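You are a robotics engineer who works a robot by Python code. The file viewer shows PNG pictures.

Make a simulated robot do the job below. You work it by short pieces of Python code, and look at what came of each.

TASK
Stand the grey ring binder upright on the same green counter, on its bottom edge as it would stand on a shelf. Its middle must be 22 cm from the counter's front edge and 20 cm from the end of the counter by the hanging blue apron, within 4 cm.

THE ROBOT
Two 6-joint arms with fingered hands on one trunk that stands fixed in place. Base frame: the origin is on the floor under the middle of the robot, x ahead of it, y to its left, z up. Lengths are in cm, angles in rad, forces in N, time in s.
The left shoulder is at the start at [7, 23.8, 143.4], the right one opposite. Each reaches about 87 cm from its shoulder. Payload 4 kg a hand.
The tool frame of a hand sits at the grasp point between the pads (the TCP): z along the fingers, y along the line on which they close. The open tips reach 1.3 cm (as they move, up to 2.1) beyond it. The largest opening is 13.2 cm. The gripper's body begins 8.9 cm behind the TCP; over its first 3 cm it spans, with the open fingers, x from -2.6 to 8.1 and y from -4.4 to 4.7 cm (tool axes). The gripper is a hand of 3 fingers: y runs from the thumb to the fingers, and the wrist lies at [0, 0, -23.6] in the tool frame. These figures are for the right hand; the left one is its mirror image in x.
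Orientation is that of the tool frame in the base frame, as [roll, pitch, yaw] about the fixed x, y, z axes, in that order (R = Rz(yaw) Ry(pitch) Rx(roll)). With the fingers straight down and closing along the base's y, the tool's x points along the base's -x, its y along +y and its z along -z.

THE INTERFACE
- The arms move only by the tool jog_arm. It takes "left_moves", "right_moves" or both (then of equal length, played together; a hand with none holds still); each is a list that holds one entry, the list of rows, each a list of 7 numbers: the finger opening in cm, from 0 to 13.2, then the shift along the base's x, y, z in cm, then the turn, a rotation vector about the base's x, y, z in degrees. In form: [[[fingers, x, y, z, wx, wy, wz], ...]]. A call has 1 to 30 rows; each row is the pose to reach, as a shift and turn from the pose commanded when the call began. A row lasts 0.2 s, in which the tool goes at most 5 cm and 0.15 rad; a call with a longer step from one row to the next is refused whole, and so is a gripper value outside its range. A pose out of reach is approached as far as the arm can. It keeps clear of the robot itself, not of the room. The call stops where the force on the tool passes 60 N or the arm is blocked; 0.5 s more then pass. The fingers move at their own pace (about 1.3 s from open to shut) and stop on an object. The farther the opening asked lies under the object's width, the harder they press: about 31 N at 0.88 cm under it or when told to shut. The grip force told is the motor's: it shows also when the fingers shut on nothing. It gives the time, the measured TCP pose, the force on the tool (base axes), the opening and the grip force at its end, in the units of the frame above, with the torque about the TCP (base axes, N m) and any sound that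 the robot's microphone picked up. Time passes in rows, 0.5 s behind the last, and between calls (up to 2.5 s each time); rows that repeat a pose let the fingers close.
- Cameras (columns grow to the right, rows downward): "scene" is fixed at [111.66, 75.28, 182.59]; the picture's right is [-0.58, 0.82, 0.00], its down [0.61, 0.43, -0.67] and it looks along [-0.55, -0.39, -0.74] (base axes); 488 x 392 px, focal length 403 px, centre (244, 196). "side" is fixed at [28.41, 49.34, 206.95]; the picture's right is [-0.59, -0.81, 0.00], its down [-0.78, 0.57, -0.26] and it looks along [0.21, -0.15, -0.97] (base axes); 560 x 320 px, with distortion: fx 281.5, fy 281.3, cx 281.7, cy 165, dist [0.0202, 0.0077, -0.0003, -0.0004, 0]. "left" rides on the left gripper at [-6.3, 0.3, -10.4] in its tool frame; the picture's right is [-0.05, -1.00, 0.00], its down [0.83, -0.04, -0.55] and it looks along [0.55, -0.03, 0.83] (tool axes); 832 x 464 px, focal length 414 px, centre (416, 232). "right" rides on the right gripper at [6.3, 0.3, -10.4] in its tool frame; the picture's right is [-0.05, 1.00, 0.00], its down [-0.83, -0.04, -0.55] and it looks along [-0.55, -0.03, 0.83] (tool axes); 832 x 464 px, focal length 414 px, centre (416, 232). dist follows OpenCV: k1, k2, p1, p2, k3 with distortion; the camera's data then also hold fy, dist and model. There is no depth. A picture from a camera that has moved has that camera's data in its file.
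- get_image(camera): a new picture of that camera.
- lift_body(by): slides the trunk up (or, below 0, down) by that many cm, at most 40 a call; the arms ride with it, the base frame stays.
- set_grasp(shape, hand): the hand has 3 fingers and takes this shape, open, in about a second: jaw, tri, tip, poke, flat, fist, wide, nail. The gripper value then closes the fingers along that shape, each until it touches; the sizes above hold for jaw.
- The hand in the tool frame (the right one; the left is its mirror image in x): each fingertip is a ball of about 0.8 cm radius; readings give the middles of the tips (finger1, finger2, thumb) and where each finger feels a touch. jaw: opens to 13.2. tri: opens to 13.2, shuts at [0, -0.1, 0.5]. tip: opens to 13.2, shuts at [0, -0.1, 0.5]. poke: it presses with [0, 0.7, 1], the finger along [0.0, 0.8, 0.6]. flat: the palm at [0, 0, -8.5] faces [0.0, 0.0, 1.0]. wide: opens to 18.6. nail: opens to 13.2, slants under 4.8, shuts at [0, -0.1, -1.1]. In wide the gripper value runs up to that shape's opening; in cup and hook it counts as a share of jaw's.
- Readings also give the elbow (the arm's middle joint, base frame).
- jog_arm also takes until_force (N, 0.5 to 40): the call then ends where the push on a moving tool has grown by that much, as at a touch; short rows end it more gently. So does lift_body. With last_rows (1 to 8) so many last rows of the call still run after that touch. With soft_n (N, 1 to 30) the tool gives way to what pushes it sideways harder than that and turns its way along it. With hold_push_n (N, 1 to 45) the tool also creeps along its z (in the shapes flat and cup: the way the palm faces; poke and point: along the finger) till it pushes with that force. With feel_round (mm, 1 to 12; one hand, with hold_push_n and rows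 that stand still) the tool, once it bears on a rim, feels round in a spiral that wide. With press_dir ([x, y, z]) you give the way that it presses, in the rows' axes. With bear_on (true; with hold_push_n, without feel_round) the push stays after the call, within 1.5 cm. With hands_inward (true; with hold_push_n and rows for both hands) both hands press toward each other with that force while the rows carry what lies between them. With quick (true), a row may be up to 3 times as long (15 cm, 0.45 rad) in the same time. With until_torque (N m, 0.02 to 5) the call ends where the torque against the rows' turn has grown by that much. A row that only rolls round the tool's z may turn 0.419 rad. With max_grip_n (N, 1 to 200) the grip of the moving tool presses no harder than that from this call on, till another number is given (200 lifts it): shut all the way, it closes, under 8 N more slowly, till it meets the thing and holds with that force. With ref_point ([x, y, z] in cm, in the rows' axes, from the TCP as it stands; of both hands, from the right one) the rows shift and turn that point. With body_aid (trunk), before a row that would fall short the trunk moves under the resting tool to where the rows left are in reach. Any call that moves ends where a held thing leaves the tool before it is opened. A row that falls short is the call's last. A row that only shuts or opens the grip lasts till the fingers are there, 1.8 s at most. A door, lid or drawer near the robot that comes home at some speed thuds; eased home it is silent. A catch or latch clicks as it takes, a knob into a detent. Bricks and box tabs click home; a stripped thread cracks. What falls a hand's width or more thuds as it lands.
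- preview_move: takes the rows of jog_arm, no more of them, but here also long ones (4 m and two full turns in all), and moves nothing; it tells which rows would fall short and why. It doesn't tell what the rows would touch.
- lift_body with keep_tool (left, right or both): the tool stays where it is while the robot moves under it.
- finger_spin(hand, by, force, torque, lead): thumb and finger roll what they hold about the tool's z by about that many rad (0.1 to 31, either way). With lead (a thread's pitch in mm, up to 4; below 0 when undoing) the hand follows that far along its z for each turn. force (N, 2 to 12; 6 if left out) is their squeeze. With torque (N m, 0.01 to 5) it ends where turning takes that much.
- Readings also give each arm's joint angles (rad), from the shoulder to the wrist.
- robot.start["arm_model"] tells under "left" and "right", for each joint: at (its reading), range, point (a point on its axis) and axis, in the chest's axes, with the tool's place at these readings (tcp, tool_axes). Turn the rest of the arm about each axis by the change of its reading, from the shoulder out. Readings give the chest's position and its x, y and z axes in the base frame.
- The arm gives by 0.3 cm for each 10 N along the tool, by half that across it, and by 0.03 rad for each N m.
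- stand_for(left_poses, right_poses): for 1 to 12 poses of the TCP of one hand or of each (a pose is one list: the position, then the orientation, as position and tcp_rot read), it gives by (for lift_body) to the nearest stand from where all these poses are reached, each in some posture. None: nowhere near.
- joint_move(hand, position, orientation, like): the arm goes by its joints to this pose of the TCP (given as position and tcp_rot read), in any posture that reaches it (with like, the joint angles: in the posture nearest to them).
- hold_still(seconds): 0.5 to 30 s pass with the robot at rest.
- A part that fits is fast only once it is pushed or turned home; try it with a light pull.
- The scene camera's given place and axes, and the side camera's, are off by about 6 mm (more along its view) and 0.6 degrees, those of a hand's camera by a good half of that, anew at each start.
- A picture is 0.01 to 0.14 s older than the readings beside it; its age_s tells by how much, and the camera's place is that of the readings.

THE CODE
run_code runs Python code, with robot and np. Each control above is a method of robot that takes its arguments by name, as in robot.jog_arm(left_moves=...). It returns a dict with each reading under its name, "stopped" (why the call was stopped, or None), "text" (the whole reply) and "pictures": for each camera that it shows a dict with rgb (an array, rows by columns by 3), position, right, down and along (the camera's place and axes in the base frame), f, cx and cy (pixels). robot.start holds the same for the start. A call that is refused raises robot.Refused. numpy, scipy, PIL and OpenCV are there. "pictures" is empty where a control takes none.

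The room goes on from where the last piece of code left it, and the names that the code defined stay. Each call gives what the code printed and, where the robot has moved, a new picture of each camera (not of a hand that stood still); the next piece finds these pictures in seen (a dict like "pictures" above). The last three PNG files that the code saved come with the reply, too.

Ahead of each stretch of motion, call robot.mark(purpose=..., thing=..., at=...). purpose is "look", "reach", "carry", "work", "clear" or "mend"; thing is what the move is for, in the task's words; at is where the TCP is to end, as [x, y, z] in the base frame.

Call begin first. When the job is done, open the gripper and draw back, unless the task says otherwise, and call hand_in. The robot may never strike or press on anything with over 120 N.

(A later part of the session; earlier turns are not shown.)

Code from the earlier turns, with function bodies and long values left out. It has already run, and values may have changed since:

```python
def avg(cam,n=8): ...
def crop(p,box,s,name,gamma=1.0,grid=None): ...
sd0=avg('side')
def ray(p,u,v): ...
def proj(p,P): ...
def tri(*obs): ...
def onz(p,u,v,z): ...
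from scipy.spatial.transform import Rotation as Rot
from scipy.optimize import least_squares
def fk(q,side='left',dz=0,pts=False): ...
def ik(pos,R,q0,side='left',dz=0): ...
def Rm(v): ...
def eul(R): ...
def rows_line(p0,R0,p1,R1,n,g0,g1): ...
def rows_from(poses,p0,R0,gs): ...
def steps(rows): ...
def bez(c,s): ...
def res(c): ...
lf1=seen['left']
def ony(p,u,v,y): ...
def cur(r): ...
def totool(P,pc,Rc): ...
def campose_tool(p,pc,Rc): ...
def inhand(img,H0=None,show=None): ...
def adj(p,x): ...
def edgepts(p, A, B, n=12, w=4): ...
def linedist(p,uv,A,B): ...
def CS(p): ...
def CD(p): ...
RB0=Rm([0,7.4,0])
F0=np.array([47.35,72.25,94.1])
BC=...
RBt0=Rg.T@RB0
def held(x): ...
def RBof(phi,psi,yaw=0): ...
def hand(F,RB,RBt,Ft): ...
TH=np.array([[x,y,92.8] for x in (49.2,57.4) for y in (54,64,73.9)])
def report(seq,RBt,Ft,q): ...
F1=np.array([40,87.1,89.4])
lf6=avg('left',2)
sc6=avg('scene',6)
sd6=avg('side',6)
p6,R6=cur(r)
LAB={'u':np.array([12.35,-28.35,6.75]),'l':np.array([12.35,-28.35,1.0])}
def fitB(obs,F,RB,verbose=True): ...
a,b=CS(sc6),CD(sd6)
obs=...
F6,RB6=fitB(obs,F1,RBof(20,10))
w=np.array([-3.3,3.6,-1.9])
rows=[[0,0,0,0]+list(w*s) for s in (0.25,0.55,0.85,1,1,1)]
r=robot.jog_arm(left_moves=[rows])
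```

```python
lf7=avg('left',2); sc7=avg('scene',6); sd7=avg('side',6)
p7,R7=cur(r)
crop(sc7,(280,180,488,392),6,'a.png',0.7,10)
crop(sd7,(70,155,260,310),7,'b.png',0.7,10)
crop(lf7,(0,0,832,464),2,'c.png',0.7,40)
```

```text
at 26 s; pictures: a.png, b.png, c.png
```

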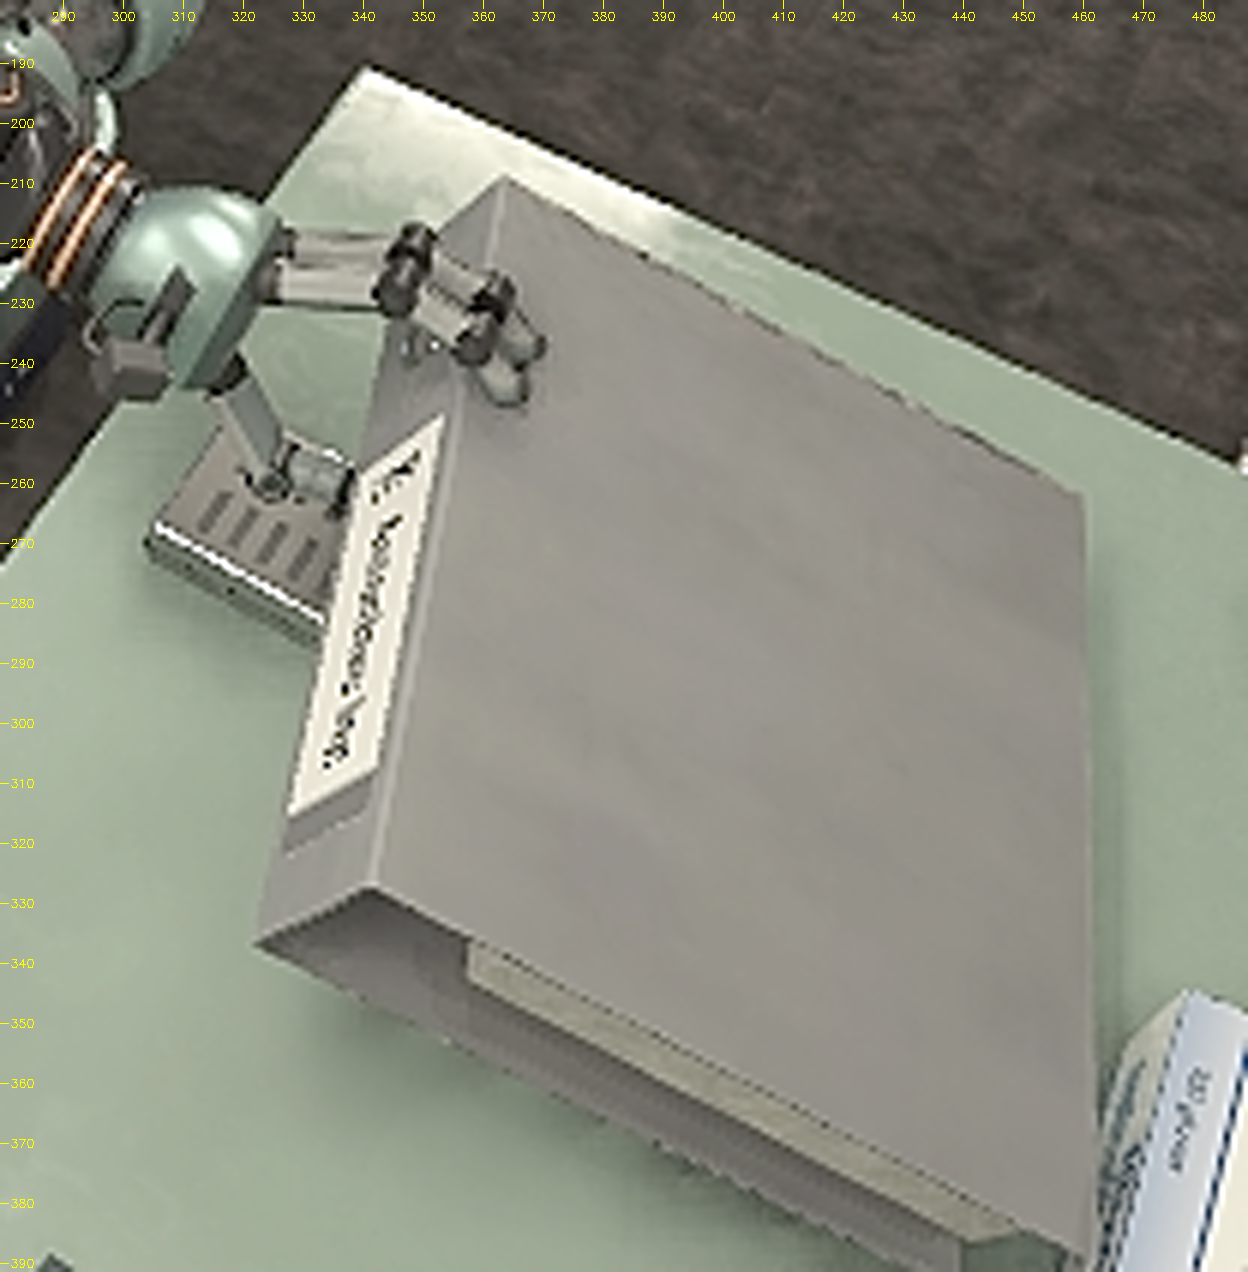

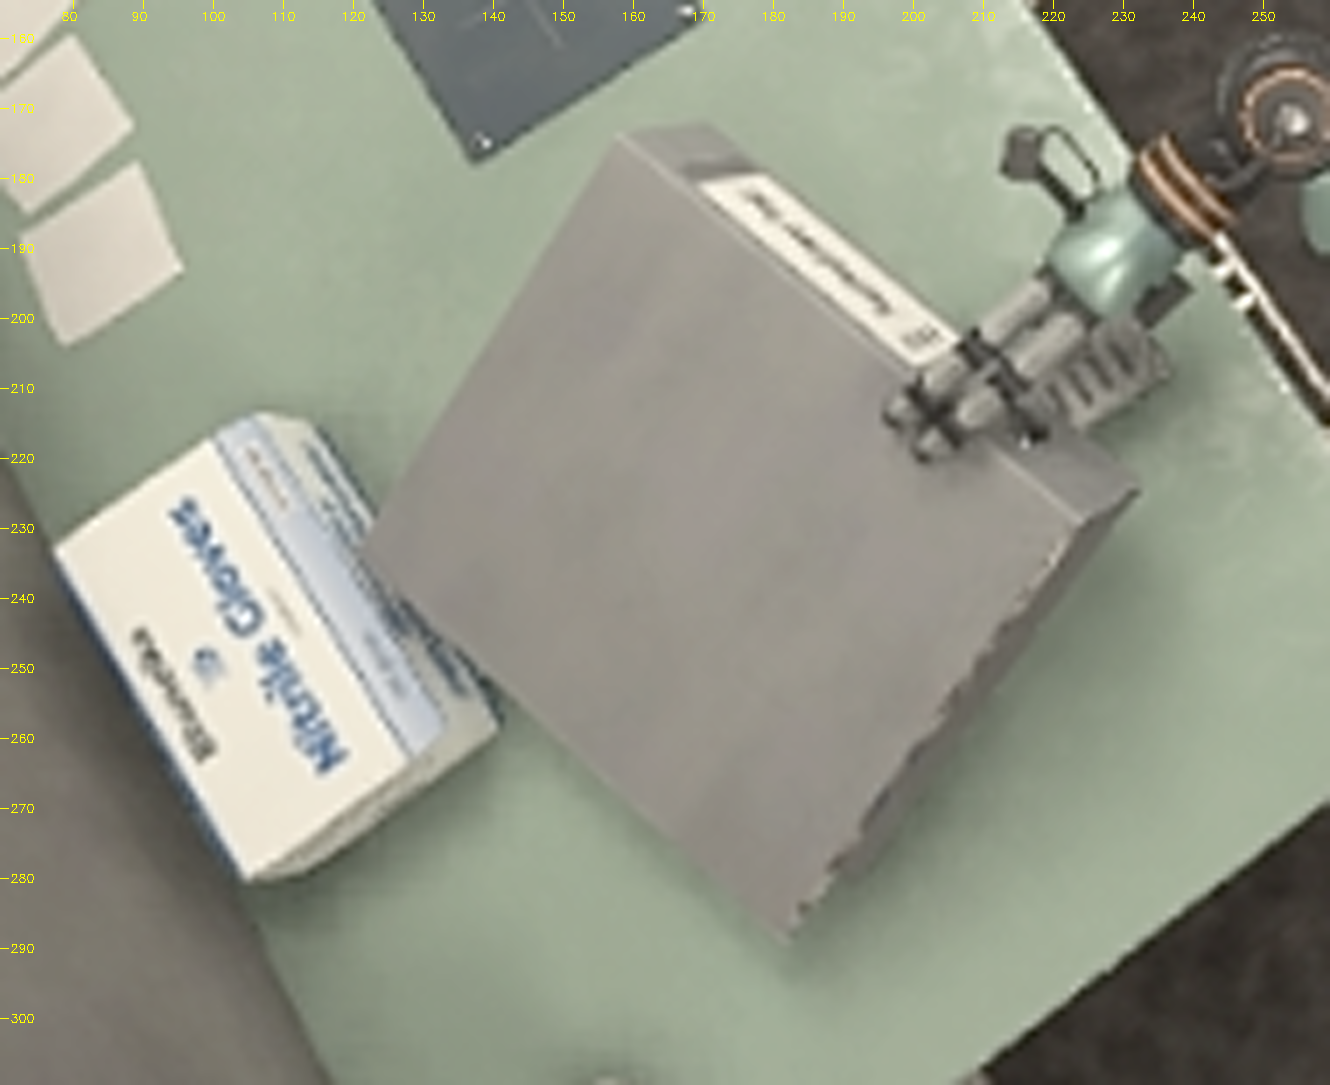

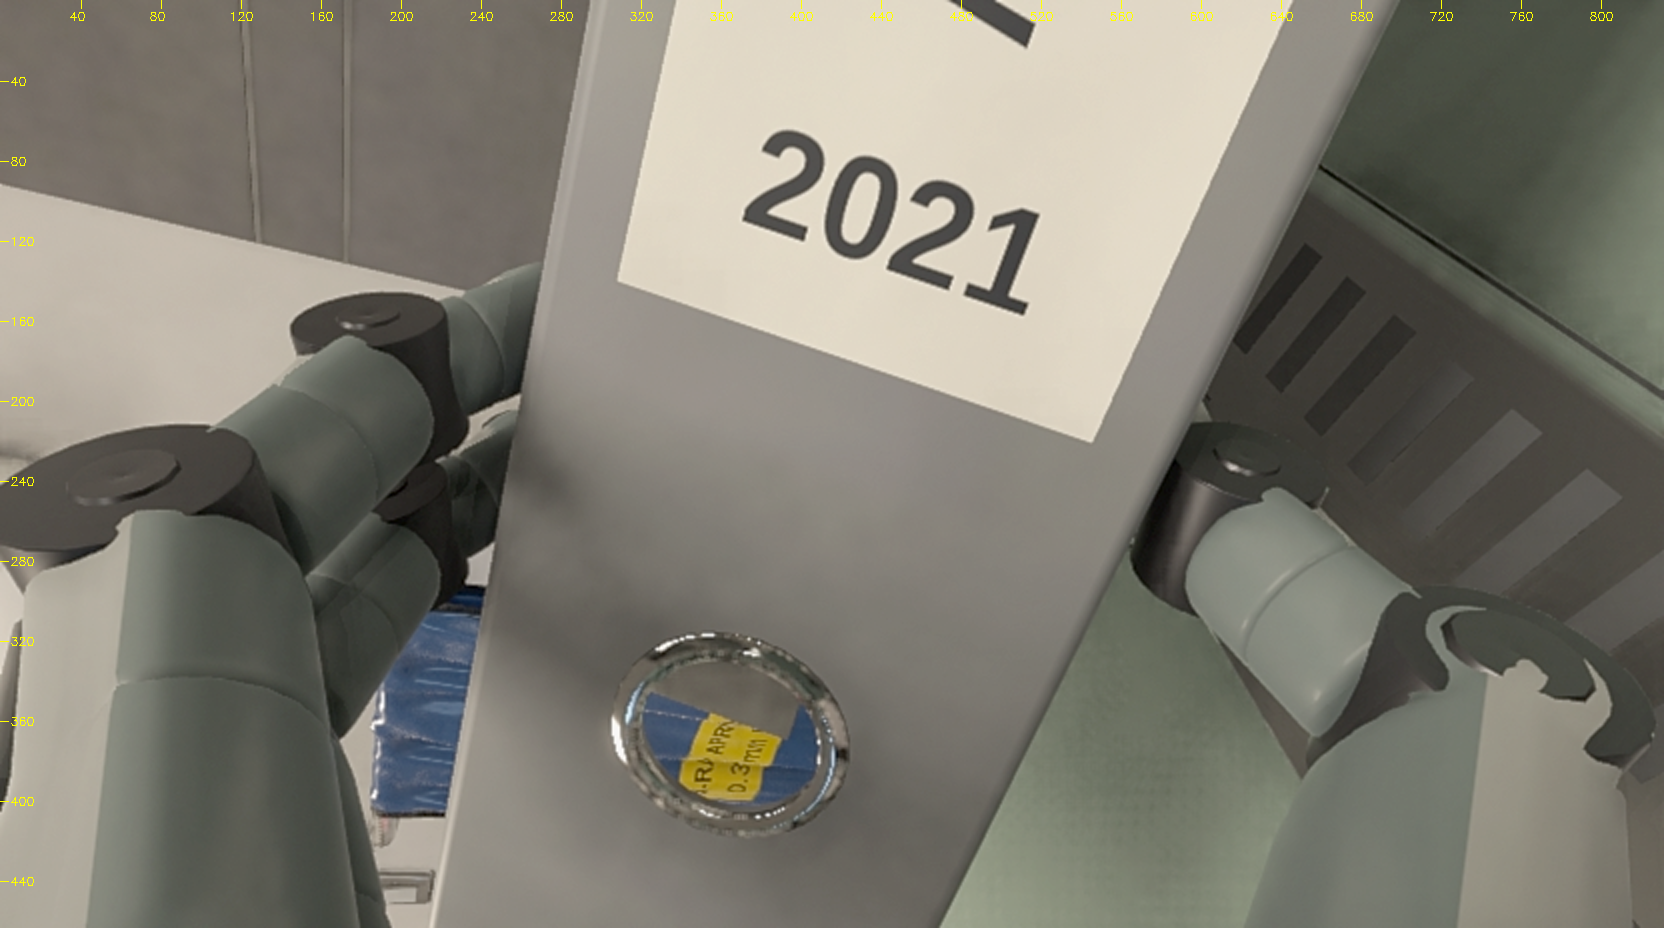

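```python
a,b=CS(sc7),CD(sd7)
obs=[(a,BC[5],(363.7,208.8),1),(a,BC[7],(341.5,327.3),1),(a,BC[3],(321.5,336.7),1),(a,BC[4],(460.3,261.7),1),(a,BC[6],(462,390),1),
     (b,BC[5],(223.7,229),1),(b,BC[1],(232.5,224.3),1),(b,BC[7],(158,173.5),1),(b,BC[3],(170.5,172),1),(b,BC[6],(120.3,234.3),1),(b,BC[4],(181.7,289.3),1)]
F7,RB7=fitB(obs,F6,RB6)
yaw7=np.degrees(np.arctan2(RB7[1,0],RB7[0,0])); psi7=np.degrees(np.arcsin(-RB7[2,1])); print(yaw7,psi7)
print('tcp in binder',(p7-F7)@RB7, 'touch',[((p7+R7@np.array(t)-F7)@RB7).round(1) for t in r['left_touch']])
print('rel rot (tool)',Rot.from_matrix(R7.T@RB7@RBt0.T).as_rotvec(degrees=True))
# level the open edge in the model, hand rigid with the binder
RB7l=RBof(0,psi7,yaw7); th7=p7+R7@np.array([-0.03,-4.69,0.37]); print('thumb',th7)
RBt=R7.T@RB7l; F7l=F7.copy(); F7l[2]=90; Ft=R7.T@(F7l-p7)
C2=F7l+RB7l@BC[2]
def sm(t): u=min(1,max(0,t)); return u*u*(3-2*u)
def drag(target,n):
    # thumb goes straight to target (x,y); corner C2 trails
    c=C2[:2].copy(); L=np.linalg.norm(c-th7[:2]); a0=np.arctan2(*(c-th7[:2])[::-1]); out=[]
    for i in range(1,n*20+1):
        t=th7[:2]+(np.array(target)-th7[:2])*sm(i/(n*20)); d=c-t; c=t+d/np.linalg.norm(d)*L
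        if i%20==0:
            RB=RBof(0,psi7,yaw7+np.degrees(np.arctan2(d[1],d[0])-a0)); out.append((np.r_[c,90]-RB@BC[2],RB))
    return out
seq=drag([45.8,63.8],12)
yawE=np.degrees(np.arctan2(seq[-1][1][1,0],seq[-1][1][0,0])); FE=seq[-1][0]; print(yawE,FE)
low=[(FE,RBof(0,ps,yawE)) for ps in (17,14,11,10,9)]
report(seq+low,RBt,Ft,np.array(r['left_joint angles']))
print(((TH-FE)@low[3][1]).round(1))
for F,RB in low: p,R=hand(F,RB,RBt,Ft); print('thumb',p+R@[0,-4.7,.4])
```

```text
res [ 0.4 -0.3  0.1 -0.3  1.5  0.7  0.1  0.2  0.1 -0.2  0.3 -0.5  0.3 -0.5
  0.3 -0.4  0.8  0.4  0.4 -1.5 -0.2 -0.4]
[[ 36.5  85.9  90.1]
 [ 43.9  60.2  99.7]
 [ 66.9  94.5  89.7]
 [ 74.4  68.9  99.4]
 [ 35.9  88.   96.2]
 [ 43.2  62.8 107. ]
 [ 66.4  96.7  95.9]
 [ 73.7  71.5 106.6]]
axes [[ 0.962  0.274 -0.012]
 [-0.261  0.903 -0.34 ]
 [-0.083  0.33   0.94 ]]
15.892164268957883 19.901229471649803
tcp in binder [ 10.314 -26.63    4.1  ] touch [array([ 10.6, -26.8,   7.9]), array([  8.3, -26.4,   7.8]), array([ 11.6, -25.8,   0.1])]
rel rot (tool) [ 7.607 12.212 13.541]
thumb [54.373 65.637 98.393]
4.023694851134755 [32.429 87.269 90.   ]
F [36.4 85.9 90. ] Nz 99.7 minz 90.0 case 2.5 tcp [ 52.8  65.9 102.9] knuckle [55.3 60.  97.1] q [ 0.59  0.5   0.    1.42 -0.95 -1.64  1.41] 0.0 elb [25. 39. 96.]
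F [36.2 86.  90. ] Nz 99.7 minz 90.0 case 2.5 tcp [ 52.4  65.9 102.9] knuckle [54.7 59.9 97.1] q [ 0.56  0.51  0.    1.45 -0.93 -1.65  1.4 ] 0.0 elb [24. 39. 96.]
F [35.8 86.2 90. ] Nz 99.7 minz 90.0 case 2.5 tcp [ 51.7  65.7 102.9] knuckle [53.9 59.7 97.1] q [ 0.52  0.53  0.    1.51 -0.9  -1.66  1.39] 0.0 elb [23. 40. 95.]
F [35.4 86.4 90. ] Nz 99.7 minz 90.0 case 2.5 tcp [ 50.8  65.6 102.9] knuckle [52.9 59.5 97.1] q [ 0.48  0.56  0.    1.58 -0.86 -1.68  1.38] 0.0 elb [22. 41. 95.]
F [35.  86.6 90. ] Nz 99.7 minz 90.0 case 2.5 tcp [ 49.8  65.4 102.9] knuckle [51.8 59.2 97.1] q [ 0.42  0.6   0.    1.65 -0.81 -1.69  1.38] 0.0 elb [21. 42. 95.]
F [34.5 86.8 90. ] Nz 99.7 minz 90.0 case 2.5 tcp [ 48.8  65.2 102.9] knuckle [50.6 59.  97.1] q [ 0.36  0.64  0.    1.72 -0.76 -1.71  1.39] 0.0 elb [19. 43. 95.]
F [34.  86.9 90. ] Nz 99.7 minz 90.0 case 2.5 tcp [ 47.7  65.  102.9] knuckle [49.4 58.8 97.1] q [ 0.3   0.69  0.    1.79 -0.7  -1.74  1.41] 0.0 elb [17. 44. 95.]
F [33.5 87.  90. ] Nz 99.7 minz 90.0 case 2.5 tcp [ 46.7  64.8 102.9] knuckle [48.2 58.5 97.1] q [ 0.25  0.74  0.    1.85 -0.64 -1.76  1.43] 0.0 elb [16. 46. 95.]
F [33.1 87.1 90. ] Nz 99.7 minz 90.0 case 2.4 tcp [ 45.8  64.7 102.9] knuckle [47.2 58.3 97.1] q [ 0.19  0.8   0.    1.9  -0.59 -1.78  1.47] 0.0 elb [14. 47. 96.]
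F [32.7 87.2 90. ] Nz 99.7 minz 90.0 case 2.4 tcp [ 45.2  64.5 102.9] knuckle [46.4 58.2 97.1] q [ 0.15  0.85  0.    1.94 -0.54 -1.8   1.5 ] 0.0 elb [13. 48. 97.]
F [32.5 87.3 90. ] Nz 99.7 minz 90.0 case 2.3 tcp [ 44.7  64.4 102.9] knuckle [45.9 58.1 97.1] q [ 0.12  0.88  0.    1.96 -0.51 -1.81  1.53] 0.0 elb [12. 49. 98.]
F [32.4 87.3 90. ] Nz 99.7 minz 90.0 case 2.3 tcp [ 44.5  64.4 102.9] knuckle [45.7 58.1 97.1] q [ 0.11  0.9   0.    1.97 -0.49 -1.82  1.54] 0.0 elb [12. 49. 98.]
F [32.4 87.3 90. ] Nz 98.3 minz 90.0 case 1.6 tcp [ 44.6  63.8 101.7] knuckle [45.7 57.7 95.5] q [ 0.08  0.82  0.    1.96 -0.62 -1.77  1.52] 0.0 elb [12. 47. 96.]
F [32.4 87.3 90. ] Nz 96.9 minz 90.0 case 0.8 tcp [ 44.6  63.2 100.4] knuckle [45.7 57.5 94. ] q [ 0.06  0.74  0.    1.93 -0.74 -1.72  1.52] 0.0 elb [12. 45. 94.]
F [32.4 87.3 90. ] Nz 95.4 minz 90.0 case 0.0 tcp [44.6 62.7 99.1] knuckle [45.8 57.3 92.3] q [ 0.04  0.67  0.    1.9  -0.86 -1.66  1.53] 0.0 elb [11. 44. 93.]
F [32.4 87.3 90. ] Nz 94.9 minz 90.0 case -0.2 tcp [44.7 62.6 98.6] knuckle [45.8 57.3 91.8] q [ 0.04  0.65  0.    1.88 -0.89 -1.64  1.54] 0.0 elb [11. 43. 92.]
F [32.4 87.3 90. ] Nz 94.4 minz 90.0 case -0.5 tcp [44.7 62.4 98.2] knuckle [45.8 57.3 91.3] q [ 0.03  0.63  0.    1.87 -0.93 -1.62  1.54] 0.0 elb [11. 43. 92.]
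[[ 14.4 -34.3  -3.2]
 [ 15.1 -24.5  -1.5]
 [ 15.8 -14.8   0.2]
 [ 22.6 -34.9  -3.3]
 [ 23.3 -25.1  -1.6]
 [ 24.  -15.3   0.1]]
thumb [45.805 63.438 97.128]
thumb [45.829 63.1   95.825]
thumb [45.848 62.83  94.506]
thumb [45.853 62.755 94.064]
thumb [45.858 62.688 93.62 ]
at 26 s; pictures: none, as the robot has not moved
```

```python
seq=drag([45.8,65.2],14)
yawE=np.degrees(np.arctan2(seq[-1][1][1,0],seq[-1][1][0,0])); FE=seq[-1][0]; print(yawE,FE)
# begin lowering in the last part of the draw
seq2=[]
for i in range(18):
    F,RB=seq[min(i,13)]; yw=np.degrees(np.arctan2(RB[1,0],RB[0,0]))
    seq2.append((F,RBof(0,psi7+(13-psi7)*sm((i-9)/8),yw)))
poses=[]
for i,(F,RB) in enumerate(seq2):
    p,R=hand(F,RB,RBt,Ft); poses.append((p,Rm([0,1.0*min(1,(i+1)/3),0])@R))
report(seq2[8:],RBt,Ft,np.array(r['left_joint angles']))
rows=rows_from(poses+[poses[-1]],p7,R7,[0]*(len(poses)+1)); print(steps(rows))
pv=robot.preview_move(left_moves=[rows])['text']; print(pv)
if 'every row' in pv:
    robot.mark(purpose="mend",thing="grey ring binder",at=poses[-1][0].round(1).tolist())
    r=robot.jog_arm(left_moves=[rows]); print(r['text'])
```

```text
2.8539628637420846 [32.911 88.937 90.   ]
F [33.9 88.2 90. ] Nz 99.7 minz 90.0 case 2.8 tcp [ 47.   65.9 102.9] knuckle [48.4 59.6 97.1] q [ 0.25  0.77  0.    1.82 -0.61 -1.74  1.45] 0.0 elb [15. 46. 96.]
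F [33.6 88.5 90. ] Nz 99.7 minz 90.0 case 2.8 tcp [ 46.2  65.9 102.9] knuckle [47.5 59.5 97.1] q [ 0.19  0.83  0.    1.87 -0.55 -1.76  1.49] 0.0 elb [14. 47. 97.]
F [33.3 88.7 90. ] Nz 99.5 minz 90.0 case 2.7 tcp [ 45.5  65.8 102.8] knuckle [46.7 59.5 96.9] q [ 0.14  0.88  0.    1.91 -0.51 -1.77  1.53] 0.0 elb [13. 49. 98.]
F [33.1 88.8 90. ] Nz 99.1 minz 90.0 case 2.5 tcp [ 45.   65.6 102.4] knuckle [46.1 59.4 96.5] q [ 0.1   0.91  0.    1.93 -0.49 -1.77  1.56] 0.0 elb [12. 49. 98.]
F [33.  88.9 90. ] Nz 98.6 minz 90.0 case 2.2 tcp [ 44.7  65.4 102. ] knuckle [45.7 59.2 95.9] q [ 0.06  0.91  0.    1.94 -0.51 -1.76  1.58] 0.0 elb [11. 49. 98.]
F [32.9 88.9 90. ] Nz 98.0 minz 90.0 case 1.8 tcp [ 44.6  65.1 101.4] knuckle [45.6 59.1 95.3] q [ 0.04  0.89  0.    1.94 -0.56 -1.75  1.58] 0.0 elb [11. 49. 97.]
F [32.9 88.9 90. ] Nz 97.4 minz 90.0 case 1.4 tcp [ 44.6  64.9 100.9] knuckle [45.6 59.  94.6] q [ 0.04  0.85  0.    1.93 -0.61 -1.73  1.58] 0.0 elb [11. 48. 97.]
F [32.9 88.9 90. ] Nz 96.9 minz 90.0 case 1.1 tcp [ 44.6  64.7 100.4] knuckle [45.6 58.9 94. ] q [ 0.03  0.82  0.    1.92 -0.66 -1.71  1.57] 0.0 elb [11. 47. 96.]
F [32.9 88.9 90. ] Nz 96.5 minz 90.0 case 0.9 tcp [ 44.6  64.5 100.1] knuckle [45.6 58.9 93.6] q [ 0.03  0.8   0.    1.92 -0.69 -1.69  1.57] 0.0 elb [11. 47. 95.]
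F [32.9 88.9 90. ] Nz 96.4 minz 90.0 case 0.8 tcp [44.6 64.5 99.9] knuckle [45.6 58.8 93.4] q [ 0.03  0.79  0.    1.91 -0.71 -1.69  1.57] 0.0 elb [11. 47. 95.]
(np.float64(0.9), np.float64(0.024))
every row is in reach
left fingertips at the last pose, as now bent (base frame): [[45.1, 65.2, 104.0], [42.7, 65.6, 103.9], [45.8, 64.2, 95.2]]
t: 30.0
left_position: [44.78, 64.38, 99.83]
left_tcp_rot: [1.667, 0.232, 3.017]
left_force: [-0.5, -0.9, -3.9]
left_wrist_torque: [0.16, 0.17, 0.01]
left_finger_gap: 7.11
left_finger_force: 31.3
left_shape: jaw
left_fingertips: [[-1.23, 4.08, 0.57], [1.18, 4.55, 0.38], [-0.03, -4.69, 0.37]]
left_touch: [[-1.1, 3.62, 0.39], [1.13, 4.01, 0.34], [-0.07, -4.21, 0.39]]
left_joint angles: [0.023, 0.813, 0.0, 1.934, -0.661, -1.712, 1.548]
left_elbow: [10.51, 46.96, 95.77]
right_position: [65.73, -23.71, 89.95]
right_tcp_rot: [-3.137, -0.001, 3.141]
right_force: [-0.2, 0.7, 1.2]
right_wrist_torque: [-0.01, 0.02, 0.01]
right_finger_gap: 13.2
right_finger_force: 0.0
right_shape: jaw
right_fingertips: [[1.17, 7.4, 0.57], [-1.23, 7.37, 0.49], [0.02, -7.5, 0.5]]
right_joint angles: [1.004, 0.0, 0.0, 1.011, -0.002, -2.012, -1.571]
right_elbow: [35.63, -23.62, 102.67]
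left joints allow a turn about the tool's z of: [4.538, -1.396]
trunk travel left (down, up): [-62.0, 32.0]
chest position: [0.36, 0.19, 117.78]
chest axes: [[1.0, 0.0, -0.0034], [0.0, 1.0, -0.0014], [0.0034, 0.0014, 1.0]]
at 30 s; pictures: scene, left, side
```

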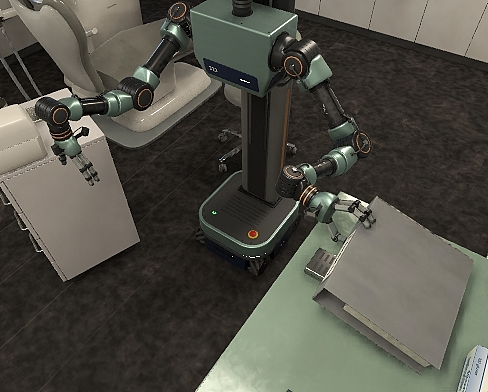

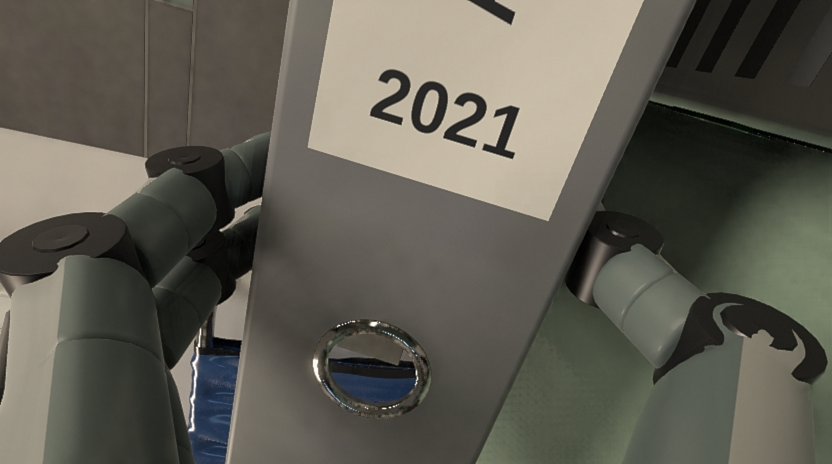

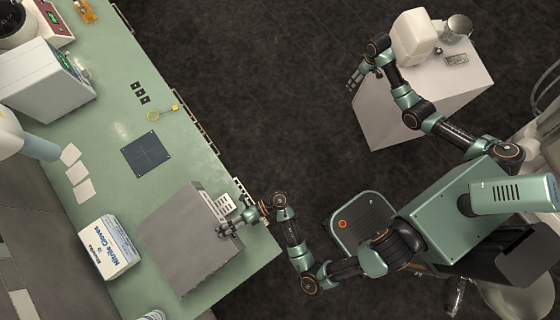

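```python
pcmd,Rcmd=poses[-1]
ps_list=np.arange(12.6,8.9,-0.35)
poses=[]
for ps in ps_list:
    p,R=hand(FE,RBof(0,ps,yawE),RBt,Ft); poses.append((p,Rm([0,1.0,0])@R))
rows=rows_from(poses,pcmd,Rcmd,[0]*len(poses))
robot.mark(purpose="mend",thing="grey ring binder",at=[44.6,64.1,98.6])
r=robot.jog_arm(left_moves=[rows],until_force=4); print(r['text'])
```

```text
t: 32.6
left_position: [44.79, 63.73, 98.59]
left_tcp_rot: [1.615, 0.223, 3.004]
left_force: [0.4, 1.1, -2.8]
left_wrist_torque: [-0.04, 0.21, -0.05]
left_finger_gap: 7.11
left_finger_force: 31.3
left_shape: jaw
left_fingertips: [[-1.23, 4.08, 0.57], [1.18, 4.55, 0.38], [-0.03, -4.69, 0.37]]
left_touch: [[-1.15, 3.57, 0.42], [1.2, 4.13, 0.29], [-0.08, -4.15, 0.44]]
left_joint angles: [0.012, 0.738, 0.0, 1.899, -0.782, -1.656, 1.546]
left_elbow: [10.4, 45.27, 94.0]
right_position: [65.73, -23.69, 89.96]
right_tcp_rot: [-3.137, -0.001, 3.141]
right_force: [-0.2, -0.6, -0.1]
right_wrist_torque: [0.0, 0.0, 0.02]
right_finger_gap: 13.2
right_finger_force: 0.1
right_shape: jaw
right_fingertips: [[1.17, 7.4, 0.57], [-1.23, 7.37, 0.49], [0.02, -7.5, 0.5]]
right_joint angles: [1.004, 0.0, 0.0, 1.009, -0.002, -2.012, -1.571]
right_elbow: [35.74, -23.59, 102.9]
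left joints allow a turn about the tool's z of: [4.538, -1.396]
trunk travel left (down, up): [-62.3, 31.7]
chest position: [0.35, 0.21, 117.78]
chest axes: [[1.0, -0.0001, -0.0033], [0.0, 1.0, -0.0014], [0.0033, 0.0014, 1.0]]
stopped in row 11 (left hand): the force on the tool changed by as much as was asked; the commanded pose now lies on the row's line, as far along as the tool got
at 33 s; pictures: scene, left, side
```

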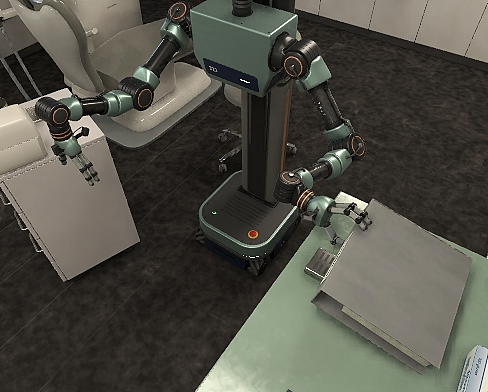

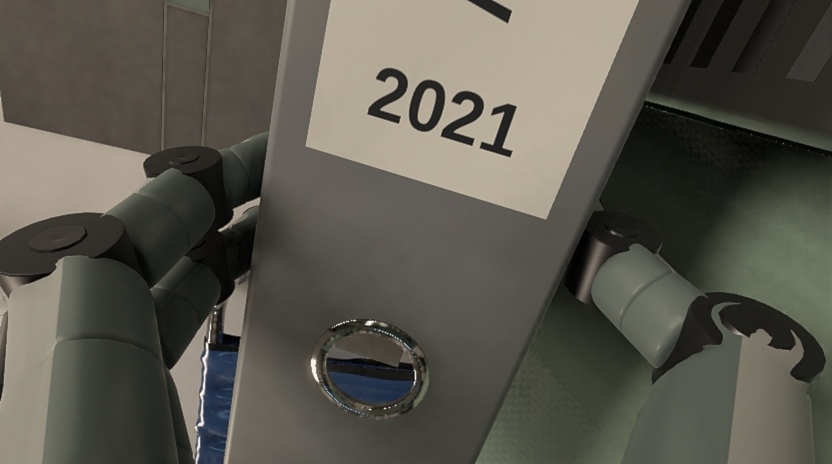

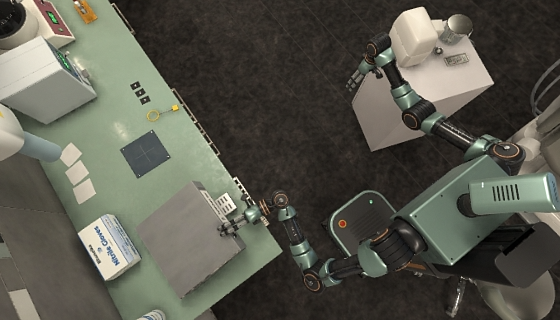

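```python
robot.mark(purpose="mend",thing="grey ring binder",at=r['left_position'])
r=robot.jog_arm(left_moves=[[[9.0,0,0,0,0,0,0],[9.0,0,0,0,0,0,0]]]); print(r['text'])
lf8=avg('left',2); sc8=avg('scene',6); sd8=avg('side',6)
p8,R8=cur(r)
crop(sc8,(280,180,488,392),6,'a.png',0.7,10)
crop(sd8,(100,160,290,315),7,'b.png',0.7,10)
crop(lf8,(0,0,832,464),2,'c.png',0.7,40)
```

```text
t: 35.0
left_position: [44.75, 63.91, 98.53]
left_tcp_rot: [1.605, 0.22, 2.999]
left_force: [0.6, 0.4, -0.2]
left_mean force: [0.11, -0.08, -0.76]
left_wrist_torque: [-0.01, -0.02, 0.01]
left_finger_gap: 9.07
left_finger_force: 0.0
left_shape: jaw
left_fingertips: [[-1.23, 5.31, 0.54], [1.18, 5.37, 0.64], [0.0, -5.39, 0.41]]
left_joint angles: [0.01, 0.735, 0.0, 1.89, -0.796, -1.648, 1.552]
left_elbow: [10.27, 45.1, 93.79]
right_position: [65.71, -23.74, 89.97]
right_tcp_rot: [-3.139, -0.001, 3.141]
right_force: [0.6, -1.0, -1.0]
right_mean force: [0.02, 0.04, 0.11]
right_wrist_torque: [0.01, 0.02, 0.02]
right_finger_gap: 13.2
right_finger_force: 0.0
right_shape: jaw
right_fingertips: [[1.17, 7.4, 0.57], [-1.23, 7.37, 0.49], [0.02, -7.5, 0.5]]
right_joint angles: [1.005, 0.0, 0.0, 1.009, -0.002, -2.012, -1.571]
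right_elbow: [35.74, -23.59, 102.9]
left joints allow a turn about the tool's z of: [4.538, -1.396]
trunk travel left (down, up): [-62.3, 31.7]
chest position: [0.35, 0.07, 117.64]
chest axes: [[1.0, 0.0, -0.0028], [0.0, 1.0, -0.0009], [0.0028, 0.0009, 1.0]]
at 35 s; pictures: scene, left, side, a.png, b.png, c.png
```

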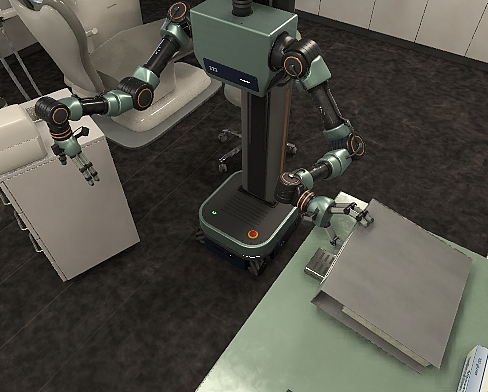

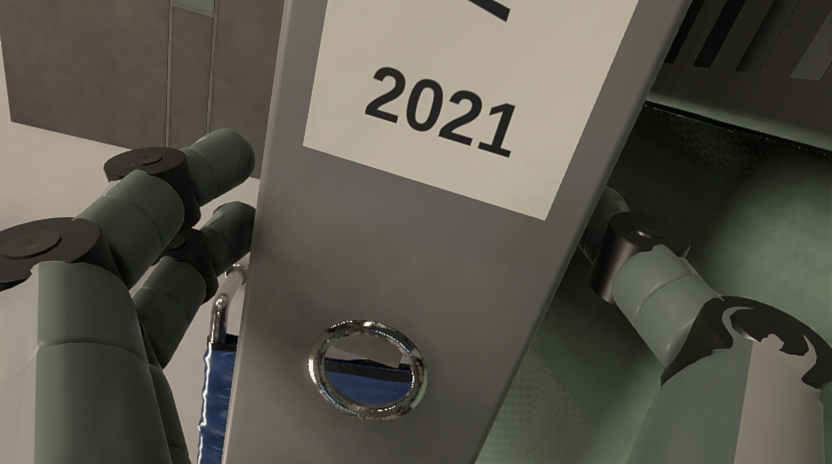

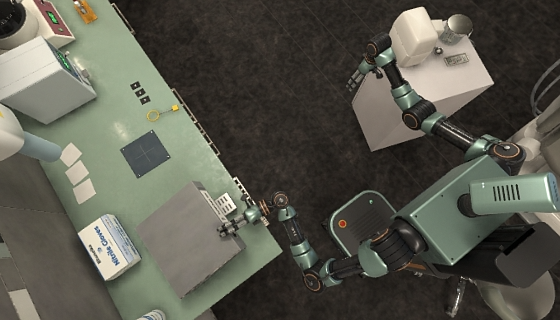

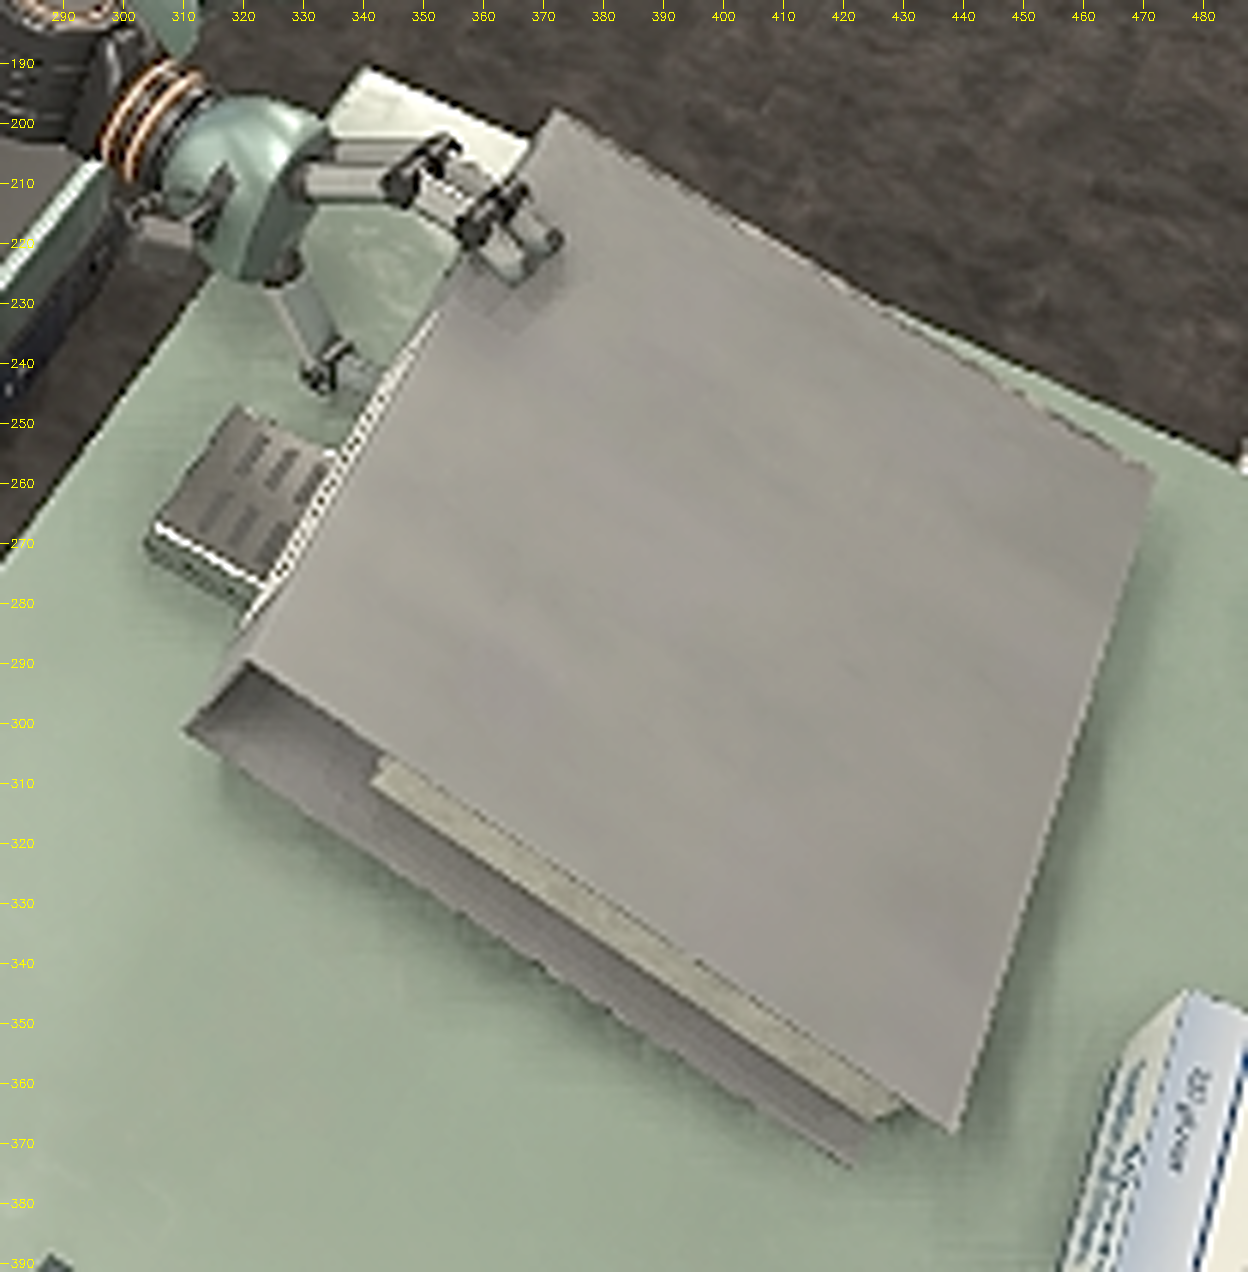

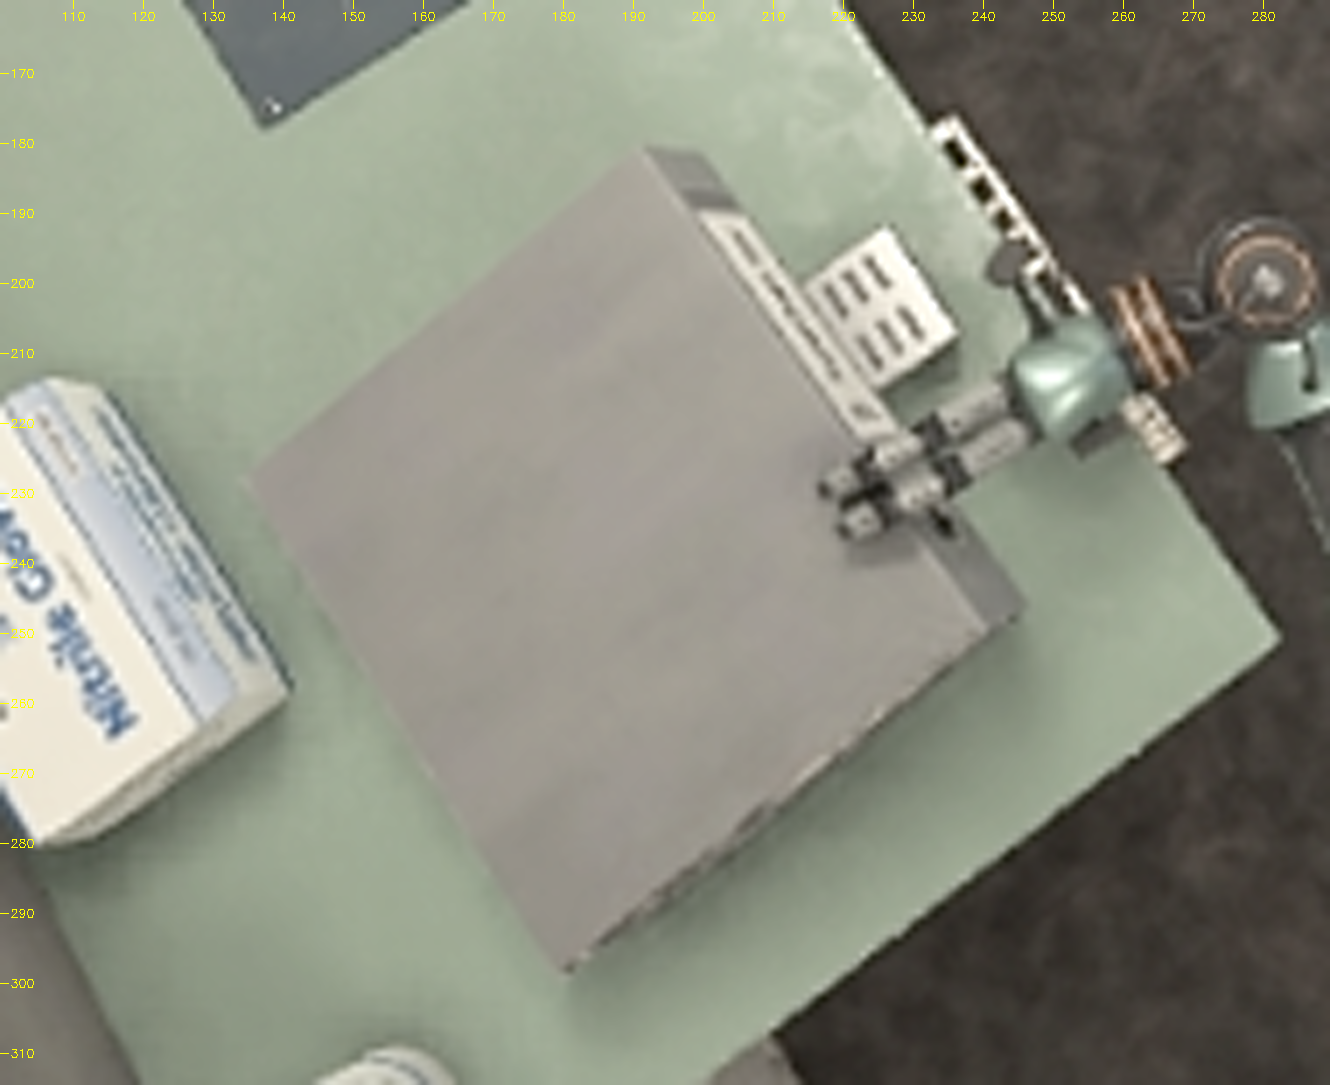

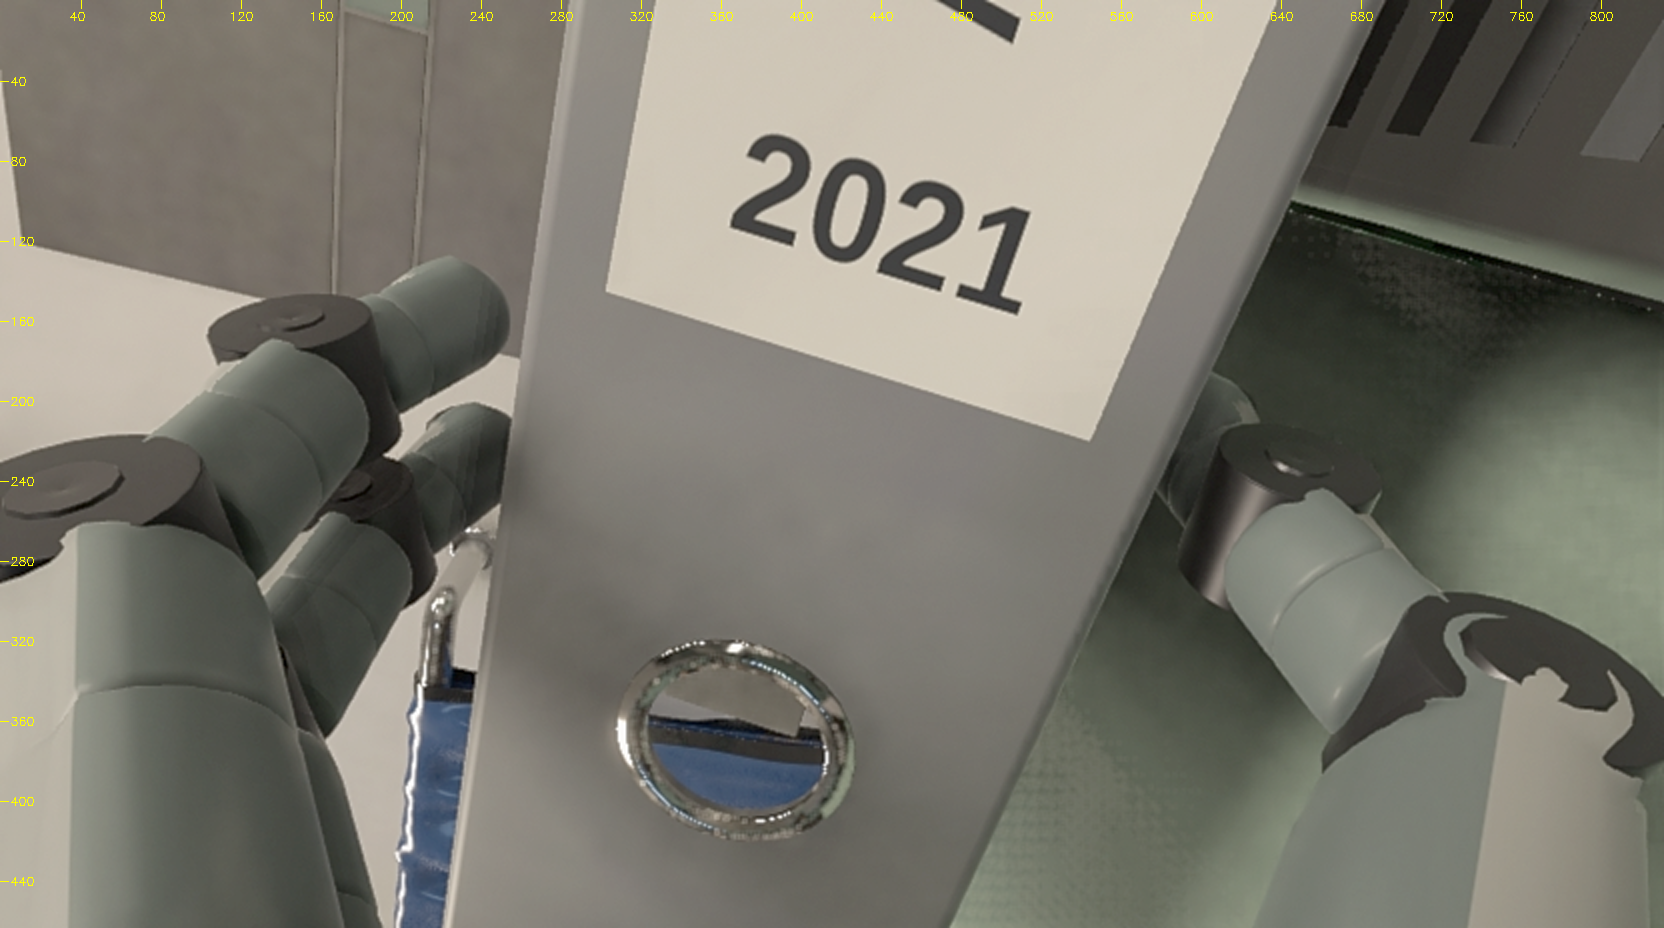

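```python
a,b=CS(sc8),CD(sd8)
obs=[(a,BC[5],(372,197),1),(a,BC[7],(320.5,289.5),1),(a,BC[3],(309.7,301.3),1),(a,BC[4],(472.3,258),1),(a,BC[6],(438.7,368.7),1),(a,BC[2],(421.5,374.3),1),
     (b,BC[5],(240.3,249.3),1),(b,BC[1],(246.3,246),1),(b,BC[7],(191.5,180.3),1),(b,BC[3],(199.7,181.3),1),(b,BC[6],(134.5,228),1),(b,BC[4],(180.3,299),1)]
F8,RB8=fitB(obs,FE,RBof(0,10,3))
print('label px',proj(lf8,F8+RB8@LAB['u']),proj(lf8,F8+RB8@LAB['l']),'seen (302,145) (544,220)')
# where the label corners are by the hand camera, on the fitted spine plane
def onplane(p,u,v,P,n):
    o,d=ray(p,u,v); return o+d*((P-o)@n)/(d@n)
for dy in (0,-0.3,0.3):
    print(dy,[((onplane(lf8,u,v,F8+RB8@[0,-28.35+dy,0],RB8[:,1])-F8)@RB8).round(2) for u,v in [(302.5,145.5),(544.5,220.5),(283,0),(222,464),(686,0),(472,464)]])
print('case',[onz(b,u+.5,v+.5,92.8) for u,v in [(226.3,192),(236.7,207),(214.5,200.5)]],((TH-F8)@RB8).round(1))
print('bottle base',onz(lf1,606,165,90),onz(lf1,601,146,90),onz(lf1,602,183,90),onz(b,156,309.5,90),onz(b,165,315,90))
print('bottle top',[ony(lf1,511,170,y) for y in (103,105,107)])
print('xray box',[ony(lf1,u,v,108) for u,v in [(286,185),(270,115)]])
print('gloves top',[ony(lf1,u,v,y) for u,v,y in [(590,48,98),(573,38,108),(640,45,97.3)]])
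```

```text
res [ 0.5  0.2  0.3 -0.4  1.3  0.5 -0.4 -0.2 -0.9 -0.7  0.5  0.5  0.2 -0.6
  0.2 -0.  -0.4 -0.8  0.4  0.3  0.5 -0.7 -0.4  0. ]
[[ 33.3  88.8  90.1]
 [ 34.6  61.   95.4]
 [ 65.   90.1  89.6]
 [ 66.2  62.3  94.9]
 [ 33.4  90.   96.6]
 [ 34.6  62.4 103. ]
 [ 65.   91.3  96.1]
 [ 66.3  63.7 102.5]]
axes [[ 0.999  0.042 -0.016]
 [-0.044  0.982 -0.185]
 [ 0.008  0.185  0.983]]
label px [305.76  125.059] [544.094 198.004] seen (302,145) (544,220)
0 [array([ 11.86, -28.35,   6.74]), array([ 11.84, -28.35,   0.78]), array([ 14.72, -28.35,   7.68]), array([  0.64, -28.35,   7.5 ]), array([ 16.82, -28.35,  -0.04]), array([  3.83, -28.35,  -0.14])]
-0.3 [array([ 11.94, -28.65,   6.64]), array([ 11.92, -28.65,   0.88]), array([ 14.71, -28.65,   7.56]), array([  1.07, -28.65,   7.38]), array([ 16.74, -28.65,   0.08]), array([  4.16, -28.65,  -0.02])]
0.3 [array([ 11.79, -28.05,   6.84]), array([ 11.76, -28.05,   0.69]), array([ 14.74, -28.05,   7.81]), array([  0.2 , -28.05,   7.62]), array([ 16.9 , -28.05,  -0.16]), array([  3.5 , -28.05,  -0.26])]
case [array([57.02, 56.18, 92.8 ]), array([49.48, 56.09, 92.8 ]), array([56.89, 61.9 , 92.8 ])] [[ 14.4 -35.4  -3.7]
 [ 14.8 -25.5  -1.9]
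 [ 15.2 -15.8  -0. ]
 [ 22.6 -35.7  -3.6]
 [ 23.  -25.9  -1.8]
 [ 23.4 -16.2   0. ]]
bottle base [33.48 99.89 90.  ] [ 35.82 103.45  90.  ] [ 29.55 100.21  90.  ] [ 36.05 101.41  90.  ] [32.46 99.62 90.  ]
bottle top [array([ 32.43, 103.  , 107.04]), array([ 31.47, 105.  , 106.63]), array([ 30.5 , 107.  , 106.23])]
xray box [array([ 30.51, 108.  , 154.17]), array([ 45.74, 108.  , 153.35])]
gloves top [array([54.75, 98.  , 96.62]), array([ 54.67, 108.  ,  96.16]), array([54.67, 97.3 , 89.28])]
at 35 s; pictures: none, as the robot has not moved
```

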